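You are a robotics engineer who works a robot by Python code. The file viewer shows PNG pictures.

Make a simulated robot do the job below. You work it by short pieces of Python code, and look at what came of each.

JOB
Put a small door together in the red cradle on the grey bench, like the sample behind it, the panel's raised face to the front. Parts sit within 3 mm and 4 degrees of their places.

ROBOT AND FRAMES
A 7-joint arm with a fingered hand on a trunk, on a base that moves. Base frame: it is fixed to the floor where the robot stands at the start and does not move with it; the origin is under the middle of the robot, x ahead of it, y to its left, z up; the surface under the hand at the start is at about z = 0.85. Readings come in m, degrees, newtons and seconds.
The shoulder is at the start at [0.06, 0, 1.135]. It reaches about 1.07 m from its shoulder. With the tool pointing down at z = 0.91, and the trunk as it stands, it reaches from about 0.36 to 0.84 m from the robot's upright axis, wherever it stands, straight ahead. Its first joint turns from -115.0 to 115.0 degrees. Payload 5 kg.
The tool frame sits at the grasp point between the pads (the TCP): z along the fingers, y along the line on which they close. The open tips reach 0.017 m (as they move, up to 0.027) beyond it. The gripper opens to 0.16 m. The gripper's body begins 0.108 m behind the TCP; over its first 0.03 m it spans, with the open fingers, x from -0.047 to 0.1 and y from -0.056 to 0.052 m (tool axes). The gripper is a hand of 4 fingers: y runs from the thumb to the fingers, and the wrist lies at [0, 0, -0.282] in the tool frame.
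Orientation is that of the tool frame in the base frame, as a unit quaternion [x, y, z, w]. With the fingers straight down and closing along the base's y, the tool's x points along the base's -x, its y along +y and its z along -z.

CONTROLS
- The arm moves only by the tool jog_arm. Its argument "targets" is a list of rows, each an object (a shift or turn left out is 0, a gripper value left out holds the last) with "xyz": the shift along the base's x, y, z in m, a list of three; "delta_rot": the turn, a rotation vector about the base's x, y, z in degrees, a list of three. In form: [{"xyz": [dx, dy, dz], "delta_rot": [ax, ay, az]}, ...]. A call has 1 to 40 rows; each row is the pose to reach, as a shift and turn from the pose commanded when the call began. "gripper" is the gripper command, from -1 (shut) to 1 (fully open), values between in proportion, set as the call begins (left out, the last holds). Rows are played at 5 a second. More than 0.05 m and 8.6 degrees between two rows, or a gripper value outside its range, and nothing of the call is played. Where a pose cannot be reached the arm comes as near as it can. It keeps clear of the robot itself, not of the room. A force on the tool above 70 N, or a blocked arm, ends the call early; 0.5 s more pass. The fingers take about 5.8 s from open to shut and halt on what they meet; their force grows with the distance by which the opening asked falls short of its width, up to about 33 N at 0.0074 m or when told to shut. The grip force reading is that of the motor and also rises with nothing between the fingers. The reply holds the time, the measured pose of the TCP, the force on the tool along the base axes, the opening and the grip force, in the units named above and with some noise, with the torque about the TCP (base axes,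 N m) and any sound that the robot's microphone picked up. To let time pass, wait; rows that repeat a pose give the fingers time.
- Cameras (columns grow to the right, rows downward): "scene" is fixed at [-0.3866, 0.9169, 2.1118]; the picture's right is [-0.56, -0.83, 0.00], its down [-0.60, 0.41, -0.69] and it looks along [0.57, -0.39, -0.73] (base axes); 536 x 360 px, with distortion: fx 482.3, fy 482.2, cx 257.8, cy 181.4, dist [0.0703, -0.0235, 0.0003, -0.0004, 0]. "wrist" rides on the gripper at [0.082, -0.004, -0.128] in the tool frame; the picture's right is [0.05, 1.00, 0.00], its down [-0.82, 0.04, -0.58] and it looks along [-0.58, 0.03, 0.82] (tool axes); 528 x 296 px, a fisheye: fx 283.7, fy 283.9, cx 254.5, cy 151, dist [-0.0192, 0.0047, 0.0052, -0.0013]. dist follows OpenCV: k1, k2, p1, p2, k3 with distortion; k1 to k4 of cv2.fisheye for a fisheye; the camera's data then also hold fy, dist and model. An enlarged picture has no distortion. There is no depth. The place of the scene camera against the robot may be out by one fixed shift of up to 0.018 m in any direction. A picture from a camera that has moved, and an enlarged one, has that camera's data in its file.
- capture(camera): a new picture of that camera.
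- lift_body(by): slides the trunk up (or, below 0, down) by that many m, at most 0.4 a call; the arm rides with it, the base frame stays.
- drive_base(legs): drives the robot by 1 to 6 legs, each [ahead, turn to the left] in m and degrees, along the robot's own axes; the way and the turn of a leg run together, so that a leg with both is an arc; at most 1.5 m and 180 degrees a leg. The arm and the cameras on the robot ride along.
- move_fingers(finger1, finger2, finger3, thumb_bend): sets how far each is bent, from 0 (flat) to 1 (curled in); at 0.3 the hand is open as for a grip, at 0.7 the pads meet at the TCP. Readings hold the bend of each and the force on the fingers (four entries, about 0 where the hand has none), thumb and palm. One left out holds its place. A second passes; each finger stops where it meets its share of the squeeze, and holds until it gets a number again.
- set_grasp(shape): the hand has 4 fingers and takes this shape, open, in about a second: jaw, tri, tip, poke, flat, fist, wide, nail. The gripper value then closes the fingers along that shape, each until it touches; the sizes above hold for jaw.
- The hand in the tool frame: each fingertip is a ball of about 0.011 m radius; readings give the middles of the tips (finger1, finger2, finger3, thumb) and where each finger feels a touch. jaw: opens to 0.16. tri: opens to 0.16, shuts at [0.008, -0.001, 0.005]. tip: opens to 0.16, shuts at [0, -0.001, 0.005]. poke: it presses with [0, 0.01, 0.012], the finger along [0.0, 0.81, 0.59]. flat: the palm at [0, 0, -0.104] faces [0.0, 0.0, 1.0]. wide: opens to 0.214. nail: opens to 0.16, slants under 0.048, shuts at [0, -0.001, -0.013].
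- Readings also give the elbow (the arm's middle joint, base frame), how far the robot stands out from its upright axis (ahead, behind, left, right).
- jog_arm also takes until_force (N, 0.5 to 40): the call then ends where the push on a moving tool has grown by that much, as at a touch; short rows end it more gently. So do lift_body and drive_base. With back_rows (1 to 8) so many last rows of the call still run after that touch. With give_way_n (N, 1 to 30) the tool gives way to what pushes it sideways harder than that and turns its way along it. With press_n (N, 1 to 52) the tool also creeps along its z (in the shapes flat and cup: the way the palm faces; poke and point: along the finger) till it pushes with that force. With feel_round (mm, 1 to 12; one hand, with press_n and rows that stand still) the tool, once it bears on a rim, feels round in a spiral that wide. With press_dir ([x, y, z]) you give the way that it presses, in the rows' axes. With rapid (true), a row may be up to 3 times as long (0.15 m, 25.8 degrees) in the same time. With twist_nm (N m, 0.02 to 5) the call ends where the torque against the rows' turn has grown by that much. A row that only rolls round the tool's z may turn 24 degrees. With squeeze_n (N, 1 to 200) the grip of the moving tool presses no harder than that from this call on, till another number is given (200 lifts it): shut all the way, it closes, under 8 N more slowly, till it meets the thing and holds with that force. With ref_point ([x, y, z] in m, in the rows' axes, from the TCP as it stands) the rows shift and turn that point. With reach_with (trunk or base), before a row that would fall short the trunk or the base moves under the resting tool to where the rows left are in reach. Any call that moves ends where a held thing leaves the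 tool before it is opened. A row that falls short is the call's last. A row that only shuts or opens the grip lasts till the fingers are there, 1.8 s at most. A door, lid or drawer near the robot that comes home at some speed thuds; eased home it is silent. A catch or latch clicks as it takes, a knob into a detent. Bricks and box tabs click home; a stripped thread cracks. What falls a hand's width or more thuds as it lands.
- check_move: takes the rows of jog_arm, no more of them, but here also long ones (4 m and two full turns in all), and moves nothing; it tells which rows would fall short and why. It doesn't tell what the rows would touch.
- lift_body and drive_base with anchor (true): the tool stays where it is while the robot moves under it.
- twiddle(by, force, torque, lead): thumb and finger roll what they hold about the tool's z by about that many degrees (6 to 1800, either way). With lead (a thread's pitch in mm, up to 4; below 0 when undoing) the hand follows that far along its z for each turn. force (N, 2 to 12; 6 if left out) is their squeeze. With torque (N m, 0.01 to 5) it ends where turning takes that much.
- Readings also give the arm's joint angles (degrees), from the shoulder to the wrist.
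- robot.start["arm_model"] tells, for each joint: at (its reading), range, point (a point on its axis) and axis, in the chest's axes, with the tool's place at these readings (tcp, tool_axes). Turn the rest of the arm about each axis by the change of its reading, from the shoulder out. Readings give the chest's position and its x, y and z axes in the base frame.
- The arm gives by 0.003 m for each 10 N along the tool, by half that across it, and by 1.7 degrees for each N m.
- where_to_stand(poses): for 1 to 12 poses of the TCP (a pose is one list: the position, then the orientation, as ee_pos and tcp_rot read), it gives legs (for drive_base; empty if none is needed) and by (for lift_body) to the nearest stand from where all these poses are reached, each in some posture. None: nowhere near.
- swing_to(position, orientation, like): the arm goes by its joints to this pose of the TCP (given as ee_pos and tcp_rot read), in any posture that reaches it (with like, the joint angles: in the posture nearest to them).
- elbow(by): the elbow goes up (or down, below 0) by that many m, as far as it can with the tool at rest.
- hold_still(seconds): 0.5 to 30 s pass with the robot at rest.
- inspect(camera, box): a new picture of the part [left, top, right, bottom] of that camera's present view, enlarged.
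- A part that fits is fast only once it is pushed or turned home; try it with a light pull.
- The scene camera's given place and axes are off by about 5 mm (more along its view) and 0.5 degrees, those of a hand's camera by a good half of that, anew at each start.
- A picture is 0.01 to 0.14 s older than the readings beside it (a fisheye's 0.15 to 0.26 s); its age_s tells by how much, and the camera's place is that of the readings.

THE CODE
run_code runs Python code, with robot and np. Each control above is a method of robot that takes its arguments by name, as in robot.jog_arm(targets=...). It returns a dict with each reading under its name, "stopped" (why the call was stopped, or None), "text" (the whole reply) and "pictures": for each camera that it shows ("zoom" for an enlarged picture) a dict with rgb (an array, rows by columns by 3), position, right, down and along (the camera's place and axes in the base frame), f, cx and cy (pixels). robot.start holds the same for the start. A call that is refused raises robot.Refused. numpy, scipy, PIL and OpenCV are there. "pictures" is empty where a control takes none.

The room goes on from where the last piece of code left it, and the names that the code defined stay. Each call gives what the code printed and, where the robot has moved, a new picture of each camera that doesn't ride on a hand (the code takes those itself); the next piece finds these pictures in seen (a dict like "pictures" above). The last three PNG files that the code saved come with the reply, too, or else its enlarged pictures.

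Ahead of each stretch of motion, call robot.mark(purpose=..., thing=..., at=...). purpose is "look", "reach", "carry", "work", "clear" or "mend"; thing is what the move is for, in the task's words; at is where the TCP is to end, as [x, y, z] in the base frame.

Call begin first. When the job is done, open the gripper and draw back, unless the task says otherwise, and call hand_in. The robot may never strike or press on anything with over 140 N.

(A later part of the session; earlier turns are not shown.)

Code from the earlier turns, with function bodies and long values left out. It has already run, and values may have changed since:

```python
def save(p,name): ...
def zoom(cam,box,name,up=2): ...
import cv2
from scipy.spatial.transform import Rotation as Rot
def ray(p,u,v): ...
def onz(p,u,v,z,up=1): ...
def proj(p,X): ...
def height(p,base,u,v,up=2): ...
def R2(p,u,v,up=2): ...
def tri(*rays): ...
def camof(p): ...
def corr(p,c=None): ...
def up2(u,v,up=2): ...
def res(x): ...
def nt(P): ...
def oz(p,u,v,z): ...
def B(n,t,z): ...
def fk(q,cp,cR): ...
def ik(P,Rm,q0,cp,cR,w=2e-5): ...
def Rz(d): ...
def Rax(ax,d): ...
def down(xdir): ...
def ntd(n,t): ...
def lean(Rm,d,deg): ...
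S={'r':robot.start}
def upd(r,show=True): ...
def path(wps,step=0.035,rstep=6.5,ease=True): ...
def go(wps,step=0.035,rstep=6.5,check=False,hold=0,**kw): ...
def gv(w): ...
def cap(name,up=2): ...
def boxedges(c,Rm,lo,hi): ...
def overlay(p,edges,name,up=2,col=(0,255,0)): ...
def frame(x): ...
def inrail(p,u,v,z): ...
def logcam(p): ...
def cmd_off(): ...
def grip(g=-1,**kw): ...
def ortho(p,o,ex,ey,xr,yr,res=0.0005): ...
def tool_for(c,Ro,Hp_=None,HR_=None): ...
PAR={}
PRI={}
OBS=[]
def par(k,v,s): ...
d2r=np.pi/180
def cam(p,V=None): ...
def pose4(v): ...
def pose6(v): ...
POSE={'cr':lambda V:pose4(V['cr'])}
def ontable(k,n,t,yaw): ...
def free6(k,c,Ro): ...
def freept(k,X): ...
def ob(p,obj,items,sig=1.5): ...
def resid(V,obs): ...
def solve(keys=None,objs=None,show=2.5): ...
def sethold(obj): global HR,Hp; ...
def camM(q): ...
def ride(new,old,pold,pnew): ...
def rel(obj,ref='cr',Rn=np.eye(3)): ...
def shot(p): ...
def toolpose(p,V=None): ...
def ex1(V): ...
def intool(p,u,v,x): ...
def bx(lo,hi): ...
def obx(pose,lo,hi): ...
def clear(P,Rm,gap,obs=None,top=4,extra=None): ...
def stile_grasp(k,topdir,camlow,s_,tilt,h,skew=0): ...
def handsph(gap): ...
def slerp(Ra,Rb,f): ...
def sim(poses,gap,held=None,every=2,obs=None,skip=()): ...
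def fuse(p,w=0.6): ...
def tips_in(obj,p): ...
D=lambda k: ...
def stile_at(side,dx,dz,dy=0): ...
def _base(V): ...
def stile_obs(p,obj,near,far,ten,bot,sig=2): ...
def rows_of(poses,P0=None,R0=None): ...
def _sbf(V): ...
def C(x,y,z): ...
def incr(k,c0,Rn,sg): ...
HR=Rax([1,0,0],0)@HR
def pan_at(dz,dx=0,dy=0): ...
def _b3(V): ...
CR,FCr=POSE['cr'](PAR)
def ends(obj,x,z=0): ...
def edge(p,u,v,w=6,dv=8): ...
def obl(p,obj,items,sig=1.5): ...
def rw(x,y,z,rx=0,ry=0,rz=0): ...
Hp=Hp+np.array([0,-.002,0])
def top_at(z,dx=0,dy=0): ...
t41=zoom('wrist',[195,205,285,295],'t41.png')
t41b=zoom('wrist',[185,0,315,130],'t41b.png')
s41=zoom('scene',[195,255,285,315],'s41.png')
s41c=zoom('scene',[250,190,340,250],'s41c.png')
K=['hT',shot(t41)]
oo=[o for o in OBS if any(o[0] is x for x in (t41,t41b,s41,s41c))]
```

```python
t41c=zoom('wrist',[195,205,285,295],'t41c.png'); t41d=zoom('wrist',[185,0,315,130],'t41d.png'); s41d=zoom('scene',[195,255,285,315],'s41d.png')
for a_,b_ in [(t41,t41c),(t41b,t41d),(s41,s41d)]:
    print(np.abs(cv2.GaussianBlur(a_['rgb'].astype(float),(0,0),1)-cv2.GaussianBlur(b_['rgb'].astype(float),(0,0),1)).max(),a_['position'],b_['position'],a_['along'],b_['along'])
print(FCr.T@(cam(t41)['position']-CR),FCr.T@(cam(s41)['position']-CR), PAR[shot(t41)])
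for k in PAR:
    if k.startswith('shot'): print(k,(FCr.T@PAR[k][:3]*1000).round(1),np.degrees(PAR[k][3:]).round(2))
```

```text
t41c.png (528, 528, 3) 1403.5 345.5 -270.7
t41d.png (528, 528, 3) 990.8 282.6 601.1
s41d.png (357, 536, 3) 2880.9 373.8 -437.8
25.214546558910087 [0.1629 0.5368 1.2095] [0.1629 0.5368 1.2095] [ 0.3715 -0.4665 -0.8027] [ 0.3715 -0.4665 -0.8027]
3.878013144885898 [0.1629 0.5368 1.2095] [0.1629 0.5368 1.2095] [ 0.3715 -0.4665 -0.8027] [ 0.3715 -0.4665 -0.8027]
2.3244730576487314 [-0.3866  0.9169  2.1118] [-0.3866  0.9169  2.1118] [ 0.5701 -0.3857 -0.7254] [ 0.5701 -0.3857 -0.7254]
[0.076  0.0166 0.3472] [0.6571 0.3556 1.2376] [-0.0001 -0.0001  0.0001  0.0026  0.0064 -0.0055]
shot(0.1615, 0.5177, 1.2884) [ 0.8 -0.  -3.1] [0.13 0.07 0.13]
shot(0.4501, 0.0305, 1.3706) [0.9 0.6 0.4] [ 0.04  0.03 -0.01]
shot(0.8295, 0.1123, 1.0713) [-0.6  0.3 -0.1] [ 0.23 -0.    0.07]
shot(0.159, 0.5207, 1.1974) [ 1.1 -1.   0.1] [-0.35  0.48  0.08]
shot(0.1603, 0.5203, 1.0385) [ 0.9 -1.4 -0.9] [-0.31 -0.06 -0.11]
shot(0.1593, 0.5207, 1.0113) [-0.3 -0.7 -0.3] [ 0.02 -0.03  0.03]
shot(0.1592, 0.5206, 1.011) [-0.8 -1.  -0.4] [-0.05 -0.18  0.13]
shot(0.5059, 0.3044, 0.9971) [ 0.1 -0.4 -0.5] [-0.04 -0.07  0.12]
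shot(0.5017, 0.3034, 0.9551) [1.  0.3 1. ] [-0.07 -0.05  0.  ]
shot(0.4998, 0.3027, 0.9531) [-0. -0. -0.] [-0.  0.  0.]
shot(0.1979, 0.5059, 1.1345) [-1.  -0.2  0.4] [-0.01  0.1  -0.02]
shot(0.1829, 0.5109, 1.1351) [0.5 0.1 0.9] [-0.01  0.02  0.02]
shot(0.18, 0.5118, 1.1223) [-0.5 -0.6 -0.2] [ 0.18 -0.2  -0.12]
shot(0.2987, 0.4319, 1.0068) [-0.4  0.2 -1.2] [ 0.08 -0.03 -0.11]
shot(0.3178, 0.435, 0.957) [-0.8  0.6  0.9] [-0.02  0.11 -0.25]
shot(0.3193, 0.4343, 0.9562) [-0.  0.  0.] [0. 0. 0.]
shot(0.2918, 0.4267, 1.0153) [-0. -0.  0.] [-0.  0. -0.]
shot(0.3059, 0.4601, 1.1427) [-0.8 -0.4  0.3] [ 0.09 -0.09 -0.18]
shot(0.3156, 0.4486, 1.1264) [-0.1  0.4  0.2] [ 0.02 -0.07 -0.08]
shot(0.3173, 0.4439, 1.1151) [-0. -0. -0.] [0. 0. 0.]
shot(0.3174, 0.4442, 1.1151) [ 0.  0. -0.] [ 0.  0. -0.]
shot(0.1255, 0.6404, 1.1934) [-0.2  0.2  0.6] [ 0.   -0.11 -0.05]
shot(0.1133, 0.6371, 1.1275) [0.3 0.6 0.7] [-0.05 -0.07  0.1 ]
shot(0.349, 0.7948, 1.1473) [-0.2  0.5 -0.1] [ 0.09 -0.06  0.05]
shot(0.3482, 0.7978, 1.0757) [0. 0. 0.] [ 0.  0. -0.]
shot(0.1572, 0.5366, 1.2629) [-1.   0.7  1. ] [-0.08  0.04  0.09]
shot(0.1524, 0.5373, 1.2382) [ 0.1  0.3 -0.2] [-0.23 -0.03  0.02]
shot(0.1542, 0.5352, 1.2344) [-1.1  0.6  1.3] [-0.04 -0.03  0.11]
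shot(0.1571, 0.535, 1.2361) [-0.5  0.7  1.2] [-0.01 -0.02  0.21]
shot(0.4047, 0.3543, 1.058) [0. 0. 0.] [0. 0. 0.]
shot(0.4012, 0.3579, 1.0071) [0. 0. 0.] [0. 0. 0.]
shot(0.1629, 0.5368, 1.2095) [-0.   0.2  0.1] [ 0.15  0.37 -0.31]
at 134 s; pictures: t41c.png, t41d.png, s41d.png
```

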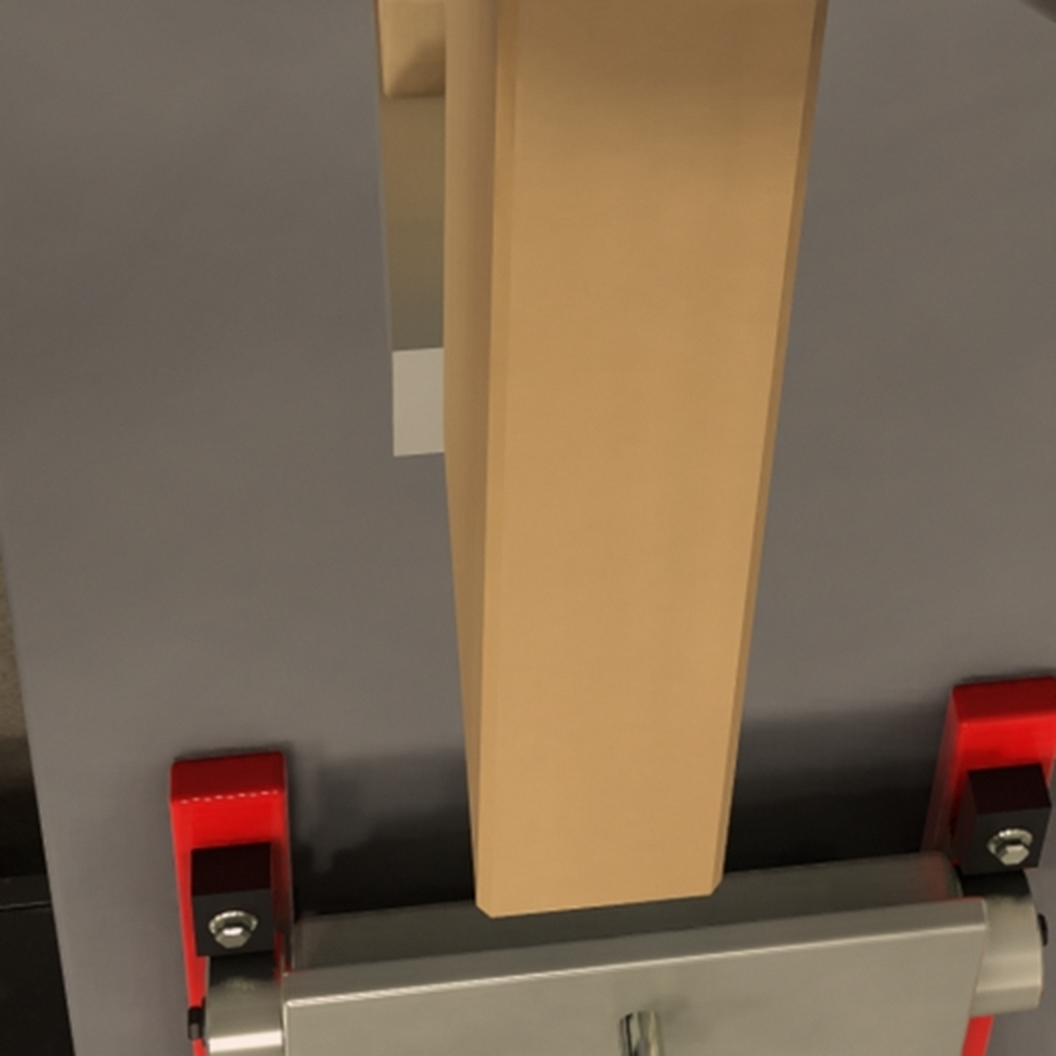

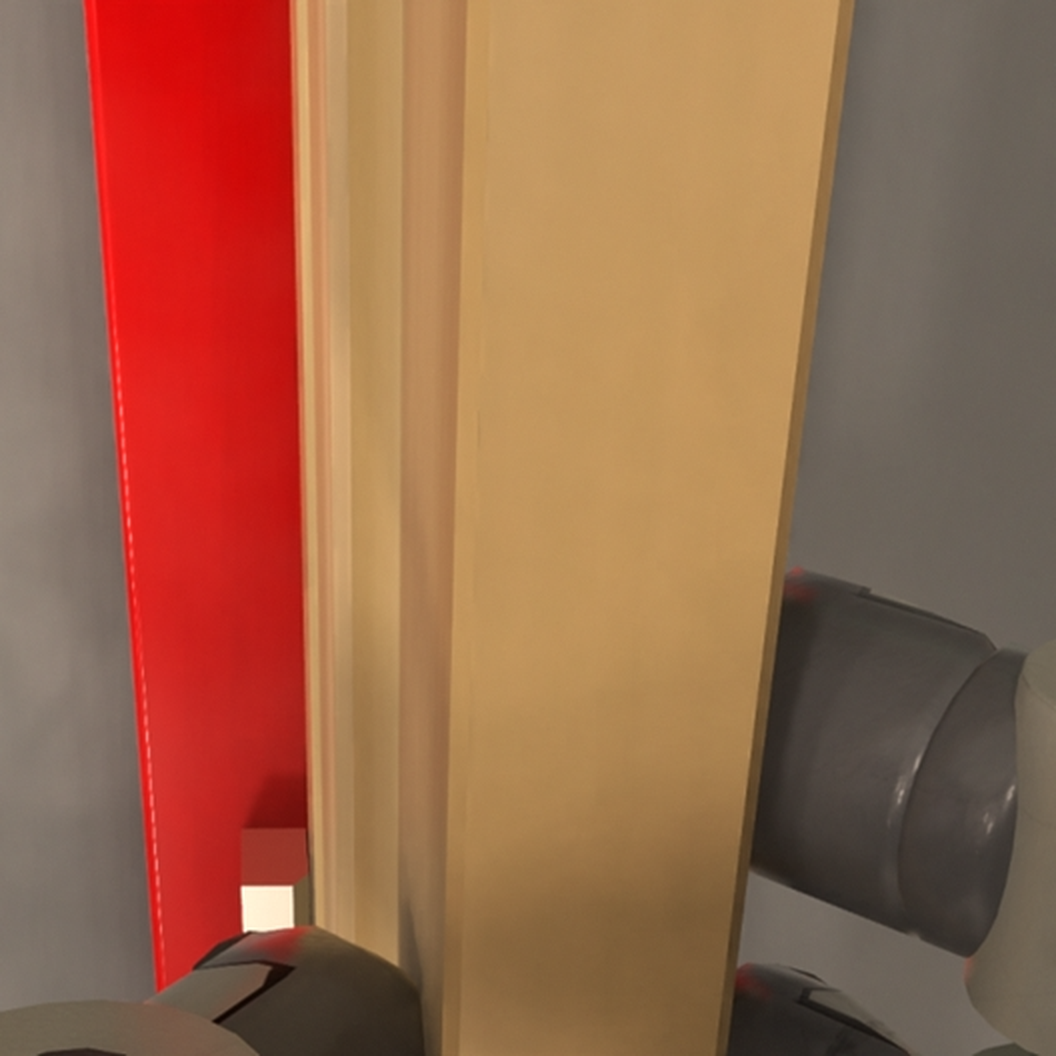

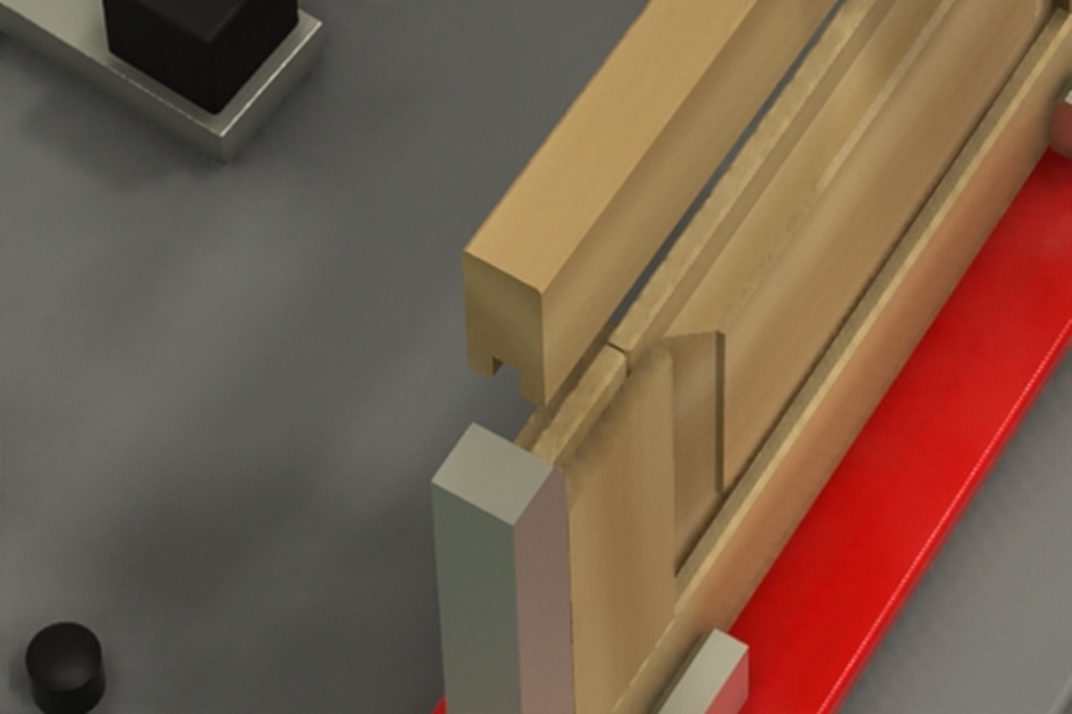

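```python
fuse(t41,1);sethold('hT')
robot.mark(purpose='carry',thing='top rail of the door',at=list(map(float,top_at(.155)[0])))
r=go([top_at(.186,.0003,.0001),top_at(.1695,.0003,.0001)],step=.004,until_force=4)
t42=zoom('wrist',[195,205,285,295],'t42.png'); t42b=zoom('wrist',[185,0,315,130],'t42b.png'); s42=zoom('scene',[195,255,285,315],'s42.png')
```

```text
t 135.8 stop None nt [0.3913 0.3338 1.0579] F [ 0.3  2.5 -0.7] M [-0.14 -0.07  0.06] gap 0.0145 gf 32.8 ff [9.7, 10.6, 11.3, 0.1, 31.1, 0.0] q [-35.0, 18.5, -9.9, 124.8, -15.3, 38.6, 44.5]
  err mm [-3.2  1.  -0.6] deg [-0.33  0.53 -0.47]
t42.png (528, 528, 3) 1403.5 345.5 -270.7
t42b.png (528, 528, 3) 990.8 282.6 601.1
s42.png (357, 536, 3) 2880.9 373.8 -437.8
at 136 s; pictures: scene, t42.png, t42b.png, s42.png
```

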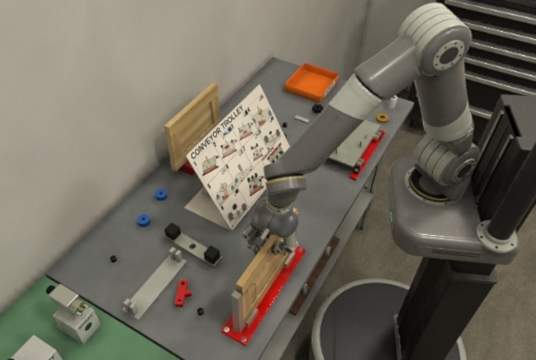

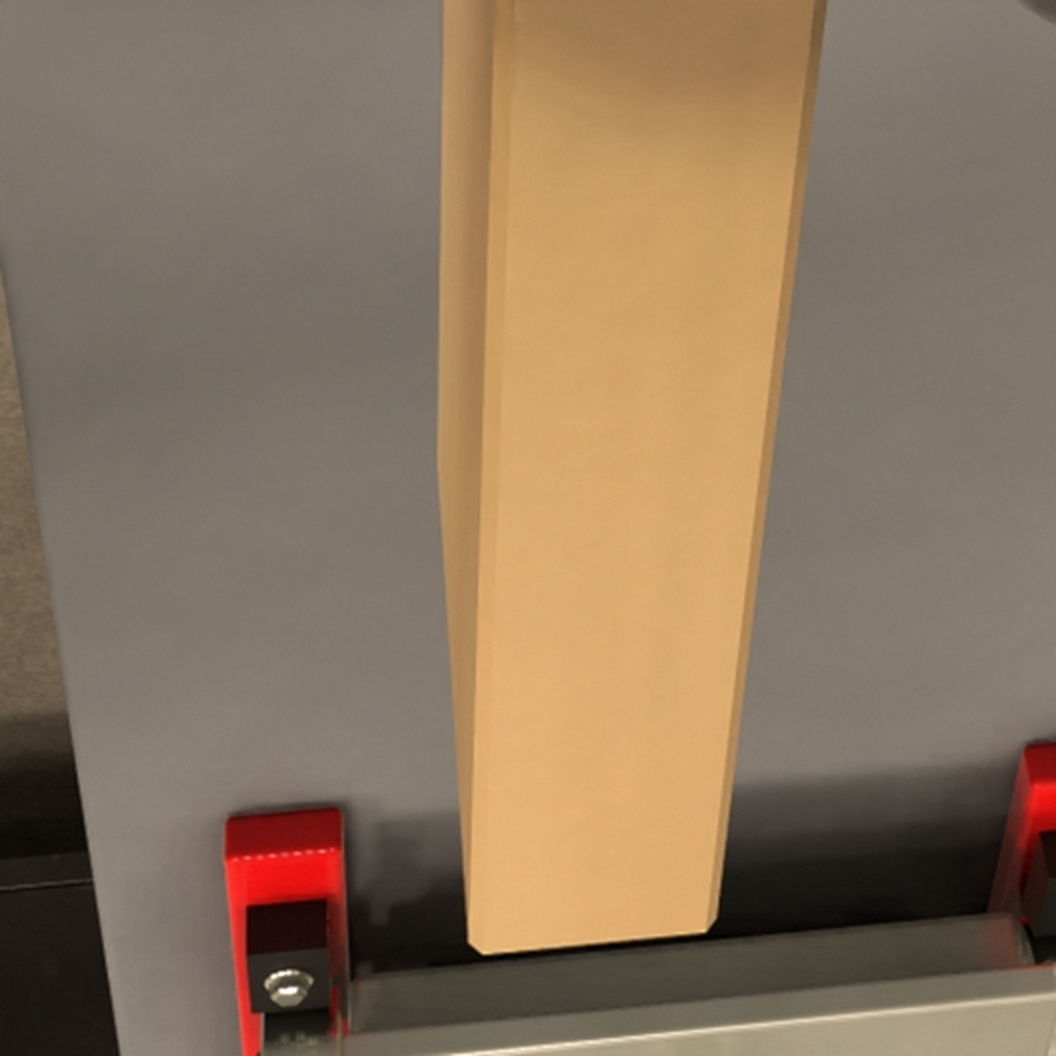

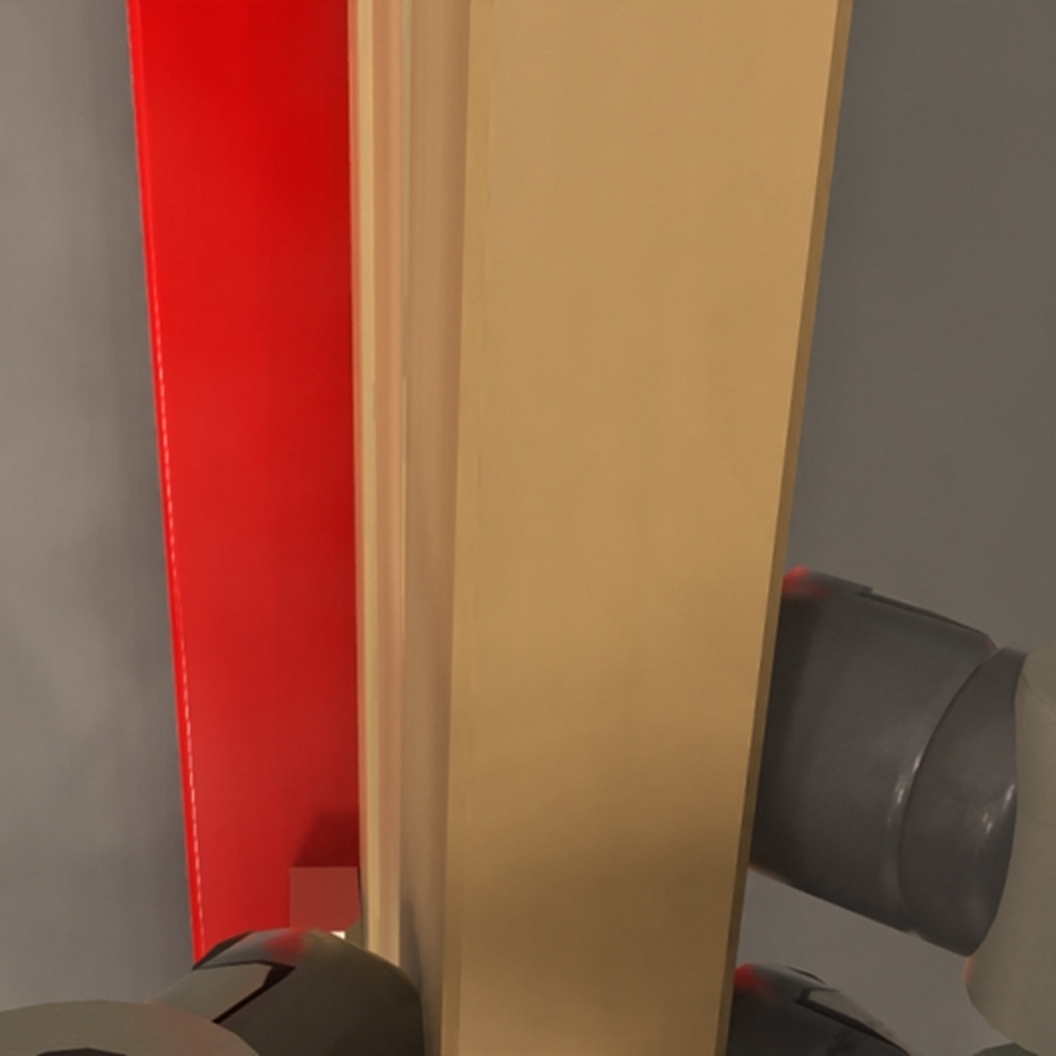

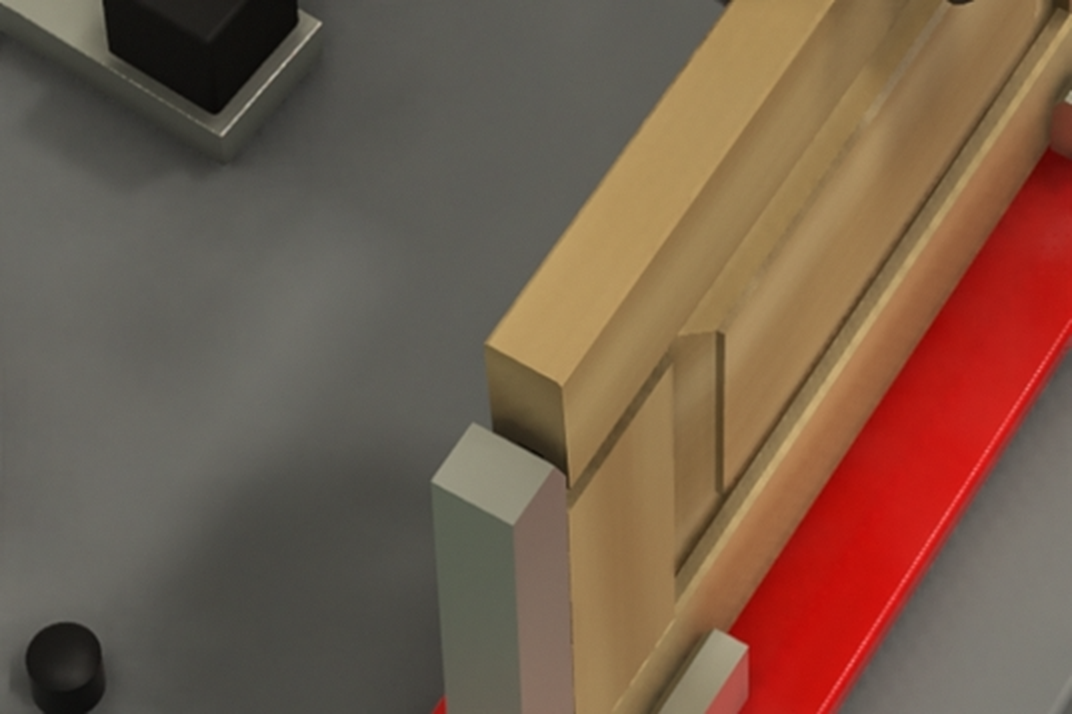

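```python
free6('hT2',S['P']+S['R']@Hp,S['R']@HR); rel('hT2')
ob(t42,'hT2',[(483,955,'-L,W-.001,H'),(705,933,'-L,-W+.001,H'),(468,943,'-L,W,H-.001'),(717,918,'-L,-W,H-.001')],2.5)
obl(t42,'hT2',[(443,4,'0,W,.001',0),(438,440,'0,W,.001',0),(827,4,'0,-W,H-.001',0)])
ob(t42b,'cr',[(290,867,'-g0,go,0')])
obl(t42b,'base3',[(348,4,'0,W,0',0),(358,800,'0,W,0',0)])
obl(t42b,'hT2',[(471,4,'0,W,H-.001',0),(441,1050,'0,W,H-.001',0),(853,4,'0,-W,H-.001',0),(728,1050,'0,-W,H-.001',0)])
ob(s42,'hT2',[(486,345,'L,-W+.0003,H-.0007'),(562,386,'L,W-.0005,H-.0005'),(569,489,'L,W,.001'),(670,358,'0,W,.001',0),(732,4,'0,-W+.0003,H-.0007',0)],1.5)
s42c=zoom('scene',[250,190,340,250],'s42c.png'); t42c=zoom('wrist',[190,206,310,296],'t42c.png'); t42d=zoom('wrist',[195,0,270,75],'t42d.png')
print({k:round(D(k)*1000,2) for k in ['L','W','H','Lp','wp','dp','hp','cp','Ls','tl','tw','tc','ch','gw','Pt','pc']})
```

```text
hT2 in cr [  1.16   3.47 168.86] [ 0.53  0.33 -0.47]
[np.float64(-0.0), np.float64(-1.2), np.float64(-0.6)]
[np.float64(-0.8), np.float64(0.6)]
[np.float64(-1.1), np.float64(-0.6), np.float64(-0.9), np.float64(-2.7)]
s42c.png (357, 536, 3) 2873.0 46.7 -51.1
t42c.png (528, 528, 3) 1111.3 284.3 -165.1
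t42d.png (528, 528, 3) 1609.0 405.8 970.3
{'L': np.float64(139.83), 'W': np.float64(9.53), 'H': np.float64(44.8), 'Lp': np.float64(140.47), 'wp': np.float64(10.03), 'dp': np.float64(20.25), 'hp': np.float64(181.29), 'cp': np.float64(4.22), 'Ls': np.float64(55.1), 'tl': np.float64(9.1), 'tw': np.float64(3.05), 'tc': np.float64(1.19), 'ch': np.float64(1.41), 'gw': np.float64(3.11), 'Pt': np.float64(2.96), 'pc': np.float64(1.0)}
at 136 s; pictures: s42c.png, t42c.png, t42d.png
```

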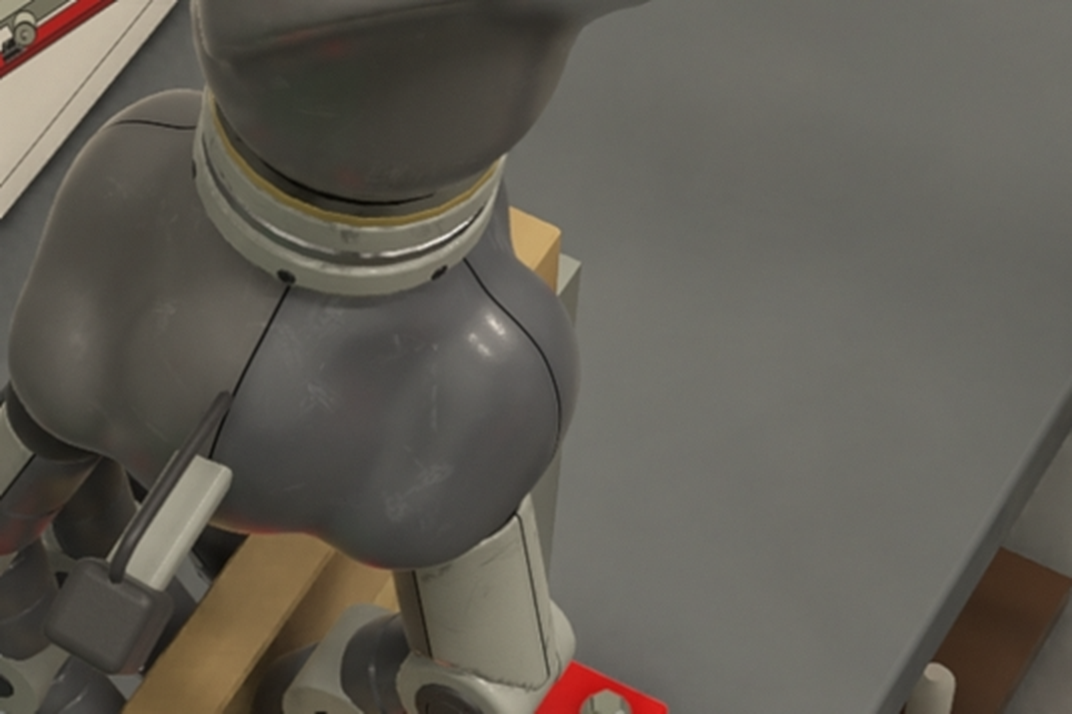

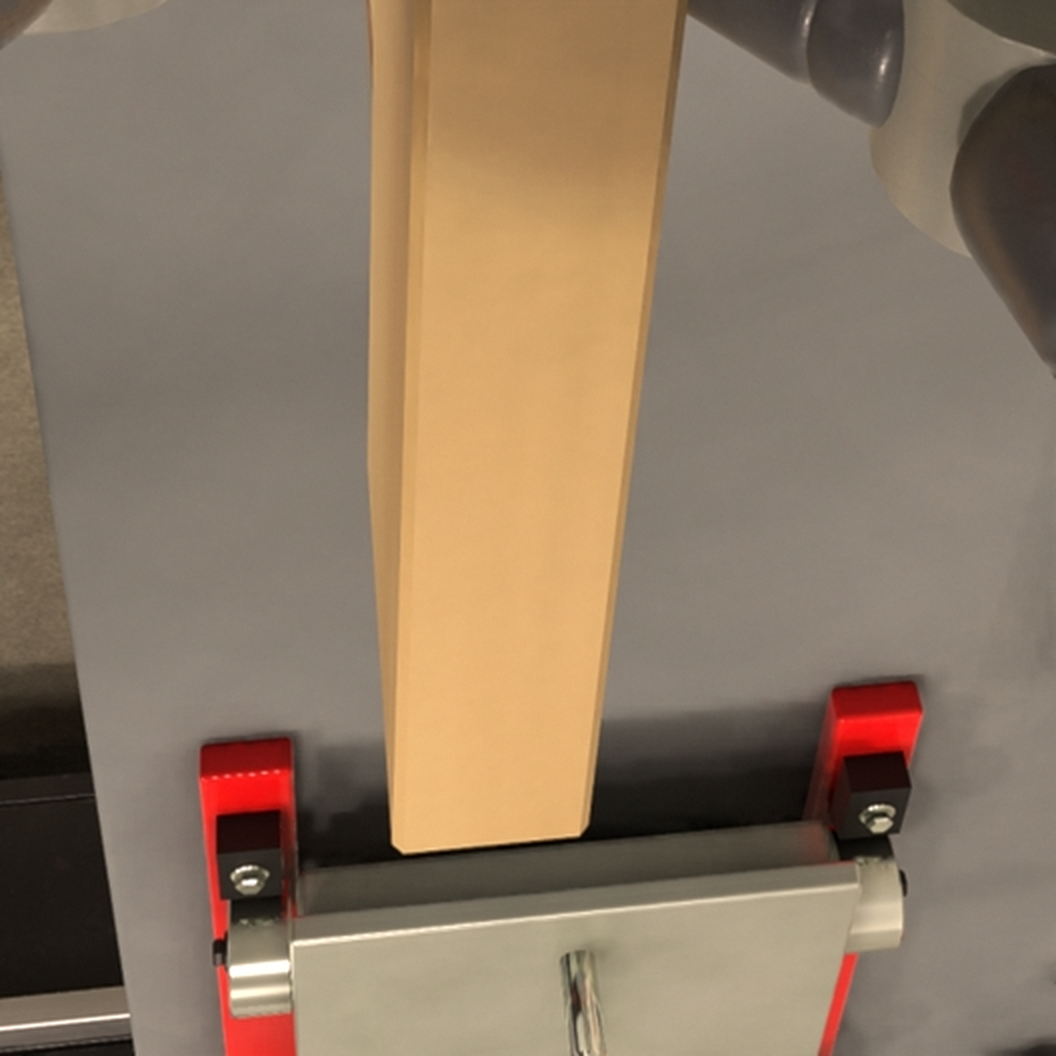

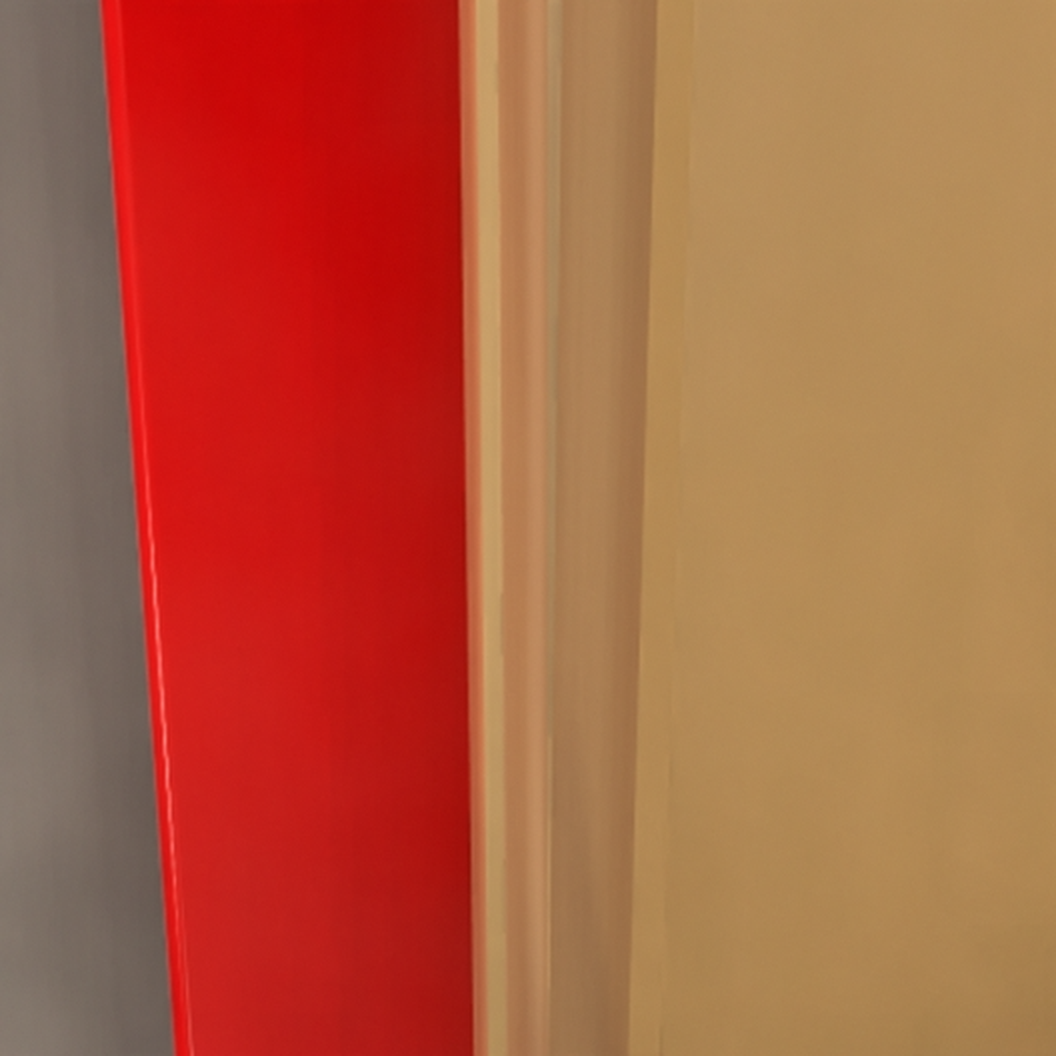

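```python
def incr6(k,x0,sg):
    par(k,np.array(x0,float),sg); POSE[k]=lambda V:(CR+FCr@V[k][:3],FCr@Rot.from_rotvec(V[k][3:]).as_matrix())
incr6('hT2',[-.0006,.002,.169,0,0,0],[.0003,.01,.01,.05,.05,.05])
ob(t42c,'plate1',[(293,946,'0,0,0')],2.5);ob(t42c,'plate4',[(858,888,'0,0,0')],2.5)
ob(s42c,'hT2',[(559,232,'-L,W-.0002,H-.0008')],1.5)
obl(t42d,'hT2',[(561,4,'0,W,.001',0),(551,1000,'0,W,.001',0)])
K=['hT2',shot(t42)]
for i in range(2): sd=solve(K,['hT2','cr','base3','plate1','plate4'])
rel('hT2');ends('hT2',.14);print(sd['hT2'],PAR[shot(t42)],FCr.T@(cam(t42)['position']-CR))
oo=[o for o in OBS if any(o[0] is x for x in (t42,t42b,t42c,t42d,s42,s42c))]
for o,r_ in zip(oo,resid(PAR,oo)): print(camof(o[0]),o[1],o[4],(r_*o[6]).round(1))
```

```text
[np.float64(0.2), np.float64(-1.1)]
  big base3 0,gw,H-ch [382.5   4.5] [6.6]
  big hT2 0,W,.001 [670. 358.] [5.5]
cost 80.5 n 253
  big base3 0,gw,H-ch [382.5   4.5] [6.6]
  big hT2 0,W,.001 [670. 358.] [5.5]
cost 80.5 n 253
hT2 in cr [ -0.64   2.56 168.  ] [ 0.23  2.17 -0.76]
[139.25   0.71 162.7 ]
[-140.52    4.41  173.29]
[0.0003 0.0002 0.0005 0.002  0.0016 0.0009] [-0.0006 -0.      0.0014  0.0007  0.0043 -0.0008] [0.0778 0.0207 0.3215]
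wrist hT2 -L,W-.001,H [-1.  -0.3]
wrist hT2 -L,-W+.001,H [ 1.  -0.2]
wrist hT2 -L,W,H-.001 [-0.2 -0.2]
wrist hT2 -L,-W,H-.001 [0.2 0.6]
wrist hT2 0,W,.001 [0.1]
wrist hT2 0,W,.001 [0.4]
wrist hT2 0,-W,H-.001 [0.4]
wrist cr -g0,go,0 [-0.2  0.5]
wrist base3 0,W,0 [2.1]
wrist base3 0,W,0 [-1.2]
wrist hT2 0,W,H-.001 [-0.2]
wrist hT2 0,W,H-.001 [0.5]
wrist hT2 0,-W,H-.001 [-1.]
wrist hT2 0,-W,H-.001 [0.4]
scene hT2 L,-W+.0003,H-.0007 [-0.2  0.1]
scene hT2 L,W-.0005,H-.0005 [-1.4 -0.6]
scene hT2 L,W,.001 [2.4 1.1]
scene hT2 0,W,.001 [5.5]
scene hT2 0,-W+.0003,H-.0007 [0.6]
wrist plate1 0,0,0 [-1.5  0.7]
wrist plate4 0,0,0 [ 0.5 -2.2]
scene hT2 -L,W-.0002,H-.0008 [1.7 0.8]
wrist hT2 0,W,.001 [0.8]
wrist hT2 0,W,.001 [-1.4]
at 136 s; pictures: none, as the robot has not moved
```

```python
fuse(t42,1);sethold('hT2')
def top_ends(zn,zf,yn=.00025,yf=.00025,x=0,roll=0):
    Rr_=Rot.from_rotvec([np.radians(roll),(zf-zn)/.28,(yn-yf)/.28]).as_matrix()
    return tool_for(C(x,(yn+yf)/2,(zn+zf)/2),FCr@Rr_)
r=go([top_ends(.1630,.1705,.0005,.0008,-.0003,.2),top_ends(.1625,.1665,.0005,.0006,-.0002,.2)],step=.002,rstep=.6,until_force=4)
t43c=zoom('wrist',[190,206,310,296],'t43c.png'); t43b=zoom('wrist',[185,0,315,130],'t43b.png'); s43=zoom('scene',[195,255,285,315],'s43.png')
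```

```text
t 137.3 stop stopped in row 5: the force on the tool changed by as much as was asked; the commanded pose now lies on the row's line, as far along as the tool got nt [0.395  0.3333 1.0579] F [ 0.6  3.1 -1.1] M [0. 0. 0.] gap 0.0147 gf 32.5 ff [10.6, 10.6, 10.5, 0.0, 32.1, 0.0] q [-34.2, 18.4, -9.7, 125.5, -14.5, 36.6, 43.8]
  err mm [ 1.4 -0.2  2.5] deg [-0.46 -0.07 -0.24]
t43c.png (528, 528, 3) 1111.3 284.3 -165.1
t43b.png (528, 528, 3) 990.8 282.6 601.1
s43.png (357, 536, 3) 2880.9 373.8 -437.8
at 137 s; pictures: scene, t43c.png, t43b.png, s43.png
```

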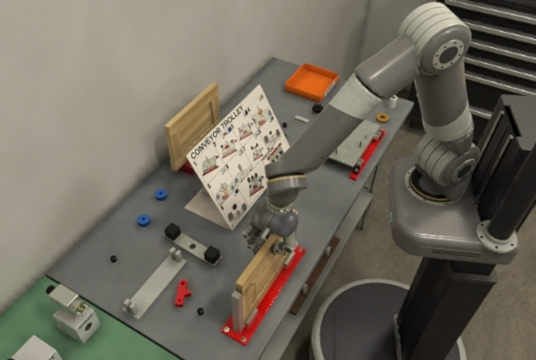

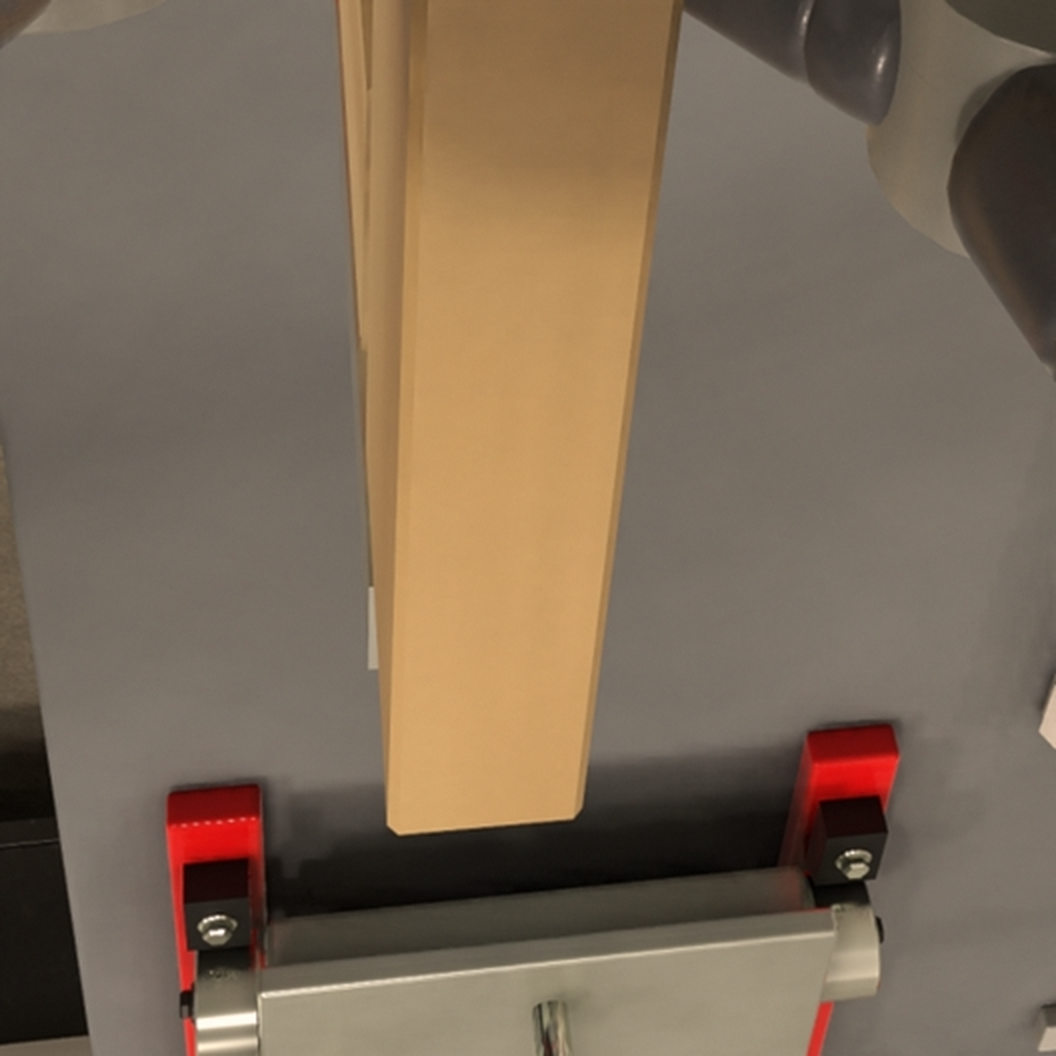

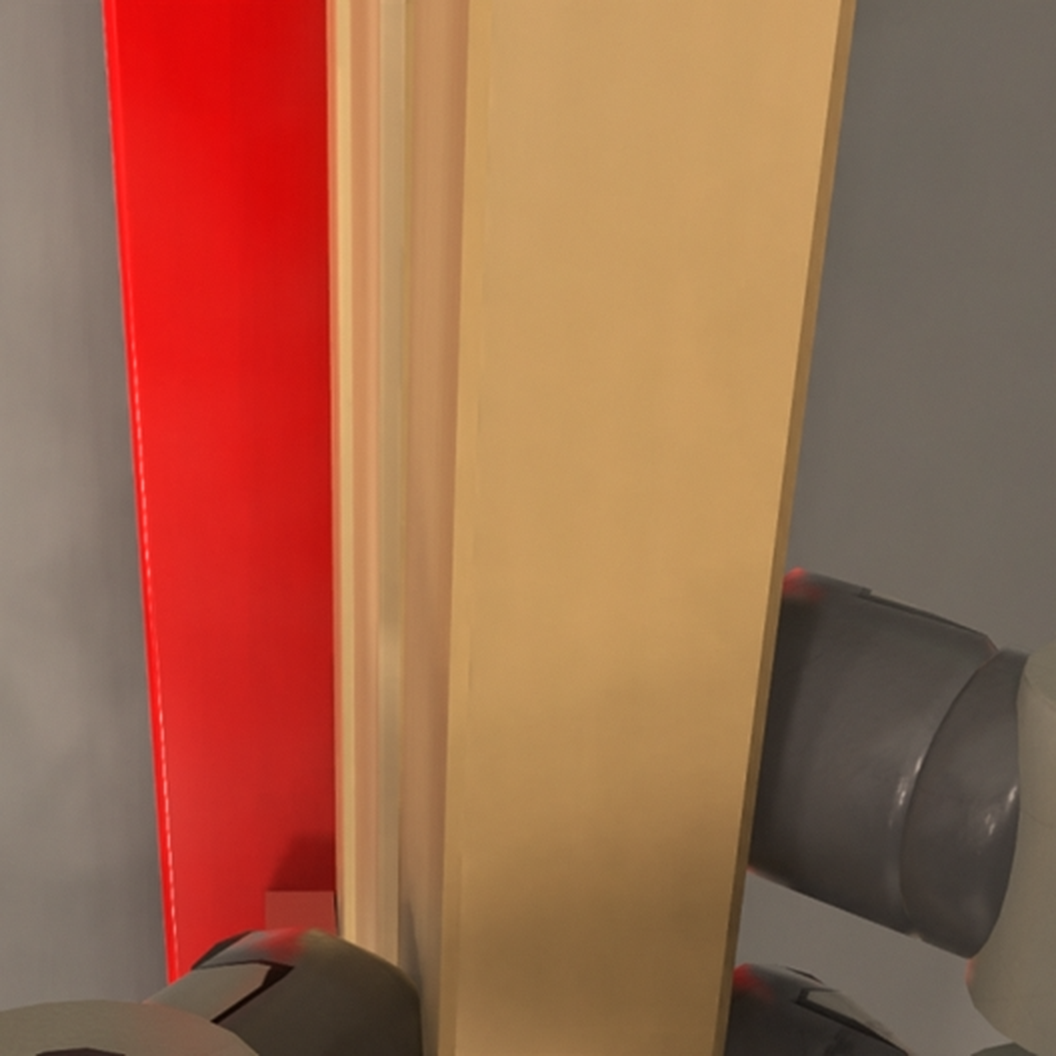

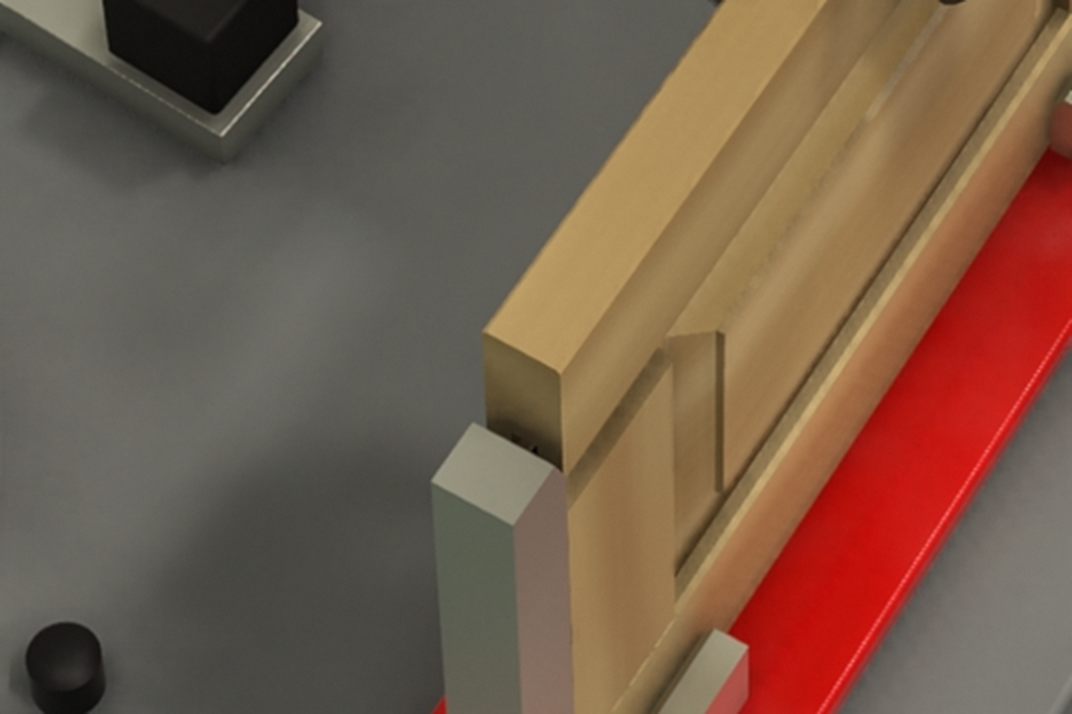

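```python
incr6('hT3',[-.0006,0,.167,0,0,0],[.0003,.01,.01,.05,.05,.05])
ob(t43c,'hT3',[(399,835,'-L,W-.001,H'),(575,818,'-L,-W+.001,H'),(387,826,'-L,W,H-.001'),(584,806,'-L,-W,H-.001')],2)
obl(t43c,'hT3',[(685,20,'0,-W,H-.001',0)])
ob(t43c,'cr',[(367,588,'-Lp-cp,wp,hp'),(368,669,'-Lp-dp,wp,hp')])
ob(t43c,'plate1',[(261,997,'0,0,0')],2.5);ob(t43c,'plate4',[(834,932,'0,0,0')],2.5)
ob(t43b,'cr',[(266,891,'-g0,go,0')])
obl(t43b,'base3',[(326,4,'0,W,0',0),(334,800,'0,W,0',0)])
obl(t43b,'hT3',[(471,4,'0,W,H-.001',0),(440,1050,'0,W,H-.001',0),(857,4,'0,-W,H-.001',0),(726,1050,'0,-W,H-.001',0)])
ob(s43,'hT3',[(483,332,'L,-W+.0003,H-.0007'),(560,374,'L,W-.0005,H-.0005'),(565,477,'L,W,.001'),(660,350,'0,W,.001',0),(720,8,'0,-W+.0003,H-.0007',0)],1.5)
K=['hT3',shot(t43c)]
for i in range(2): sd=solve(K,['hT3','cr','base3','plate1','plate4'])
rel('hT3');ends('hT3',.14);print(sd['hT3'],PAR[shot(t43c)],FCr.T@(cam(t43c)['position']-CR))
oo=[o for o in OBS if any(o[0] is x for x in (t43c,t43b,s43))]
for o,r_ in zip(oo,resid(PAR,oo)): print(camof(o[0]),o[1],o[4],(r_*o[6]).round(1))
```

```text
[np.float64(-4.4)]
[np.float64(-0.2), np.float64(1.0)]
[np.float64(-2.3), np.float64(-2.7), np.float64(-1.8), np.float64(-2.6)]
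  big base3 0,gw,H-ch [382.5   4.5] [6.6]
  big hT3 L,W,.001 [565. 477.] [0.6 5.3]
cost 82.1 n 255
  big base3 0,gw,H-ch [382.5   4.5] [6.6]
  big hT3 L,W,.001 [565. 477.] [0.6 5.3]
cost 82.1 n 255
hT3 in cr [ -0.76  -0.26 164.92] [ 0.09  0.22 -0.21]
[139.24  -0.78 164.4 ]
[-140.76    0.26  165.45]
[0.0003 0.0003 0.0003 0.0064 0.0016 0.0008] [ 0.0006 -0.0016  0.0015 -0.0015 -0.0003 -0.0016] [0.0759 0.0188 0.3192]
wrist hT3 -L,W-.001,H [-0.1 -0.1]
wrist hT3 -L,-W+.001,H [-1.1 -0.2]
wrist hT3 -L,W,H-.001 [ 0.8 -0.4]
wrist hT3 -L,-W,H-.001 [-1.3  0.7]
wrist hT3 0,-W,H-.001 [0.6]
wrist cr -Lp-cp,wp,hp [ 1.7 -0.9]
wrist cr -Lp-dp,wp,hp [-0.2  0.2]
wrist plate1 0,0,0 [-1.6 -0.8]
wrist plate4 0,0,0 [0.7 1.6]
wrist cr -g0,go,0 [-0.7  0.4]
wrist base3 0,W,0 [1.3]
wrist base3 0,W,0 [-1.6]
wrist hT3 0,W,H-.001 [-0.8]
wrist hT3 0,W,H-.001 [0.7]
wrist hT3 0,-W,H-.001 [-0.3]
wrist hT3 0,-W,H-.001 [0.4]
scene hT3 L,-W+.0003,H-.0007 [0.7 0.4]
scene hT3 L,W-.0005,H-.0005 [-1.1 -1.9]
scene hT3 L,W,.001 [0.6 5.3]
scene hT3 0,W,.001 [1.6]
scene hT3 0,-W+.0003,H-.0007 [0.9]
at 137 s; pictures: none, as the robot has not moved
```

```python
fuse(t43c,1);sethold('hT3')
robot.mark(purpose='work',thing='top rail of the door',at=list(map(float,top_at(.155)[0])))
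rows=[rw(.8,.2,-1,0,-.1,.1),rw(1,.3,-3,0,-.15,.15)]+[rw(1,.3,-z_,0,-.2,.2) for z_ in (5,7,9,11,12.5,14)]
r=upd(robot.jog_arm(targets=rows,until_force=10)); print(r['text'][-400:])
t44c=zoom('wrist',[190,206,310,296],'t44c.png'); t44b=zoom('wrist',[185,0,315,130],'t44b.png'); s44=zoom('scene',[195,255,285,315],'s44.png')
```

```text
t 139.2 stop None nt [0.3954 0.333  1.0471] F [-0.3 -1.1  5.1] M [-0.09  0.02 -0.03] gap 0.0147 gf 32.4 ff [11.0, 11.0, 10.8, 0.0, 33.3, 0.0] q [-33.7, 19.6, -9.4, 126.0, -13.4, 33.9, 43.8]
es: [-33.7, 19.6, -9.4, 126.0, -13.4, 33.9, 43.8]
elbow: [0.097, 0.2111, 1.6258]
joints allow a turn about the tool's z of: [230.0, -250.0]
trunk travel left (down, up): [-0.884, 0.106]
robot x, y, heading: [0.0328, 0.0013, 49.1]
stands out: [0.551, 0.302, 0.345, 0.345]
chest position: [0.0291, -0.0009, 1.2771]
chest axes: [[0.6528, 0.7575, 0.0003], [-0.7575, 0.6528, 0.0], [-0.0002, -0.0002, 1.0]]
t44c.png (528, 528, 3) 1111.3 284.3 -165.1
t44b.png (528, 528, 3) 990.8 282.6 601.1
s44.png (357, 536, 3) 2880.9 373.8 -437.8
at 139 s; pictures: scene, t44c.png, t44b.png, s44.png
```

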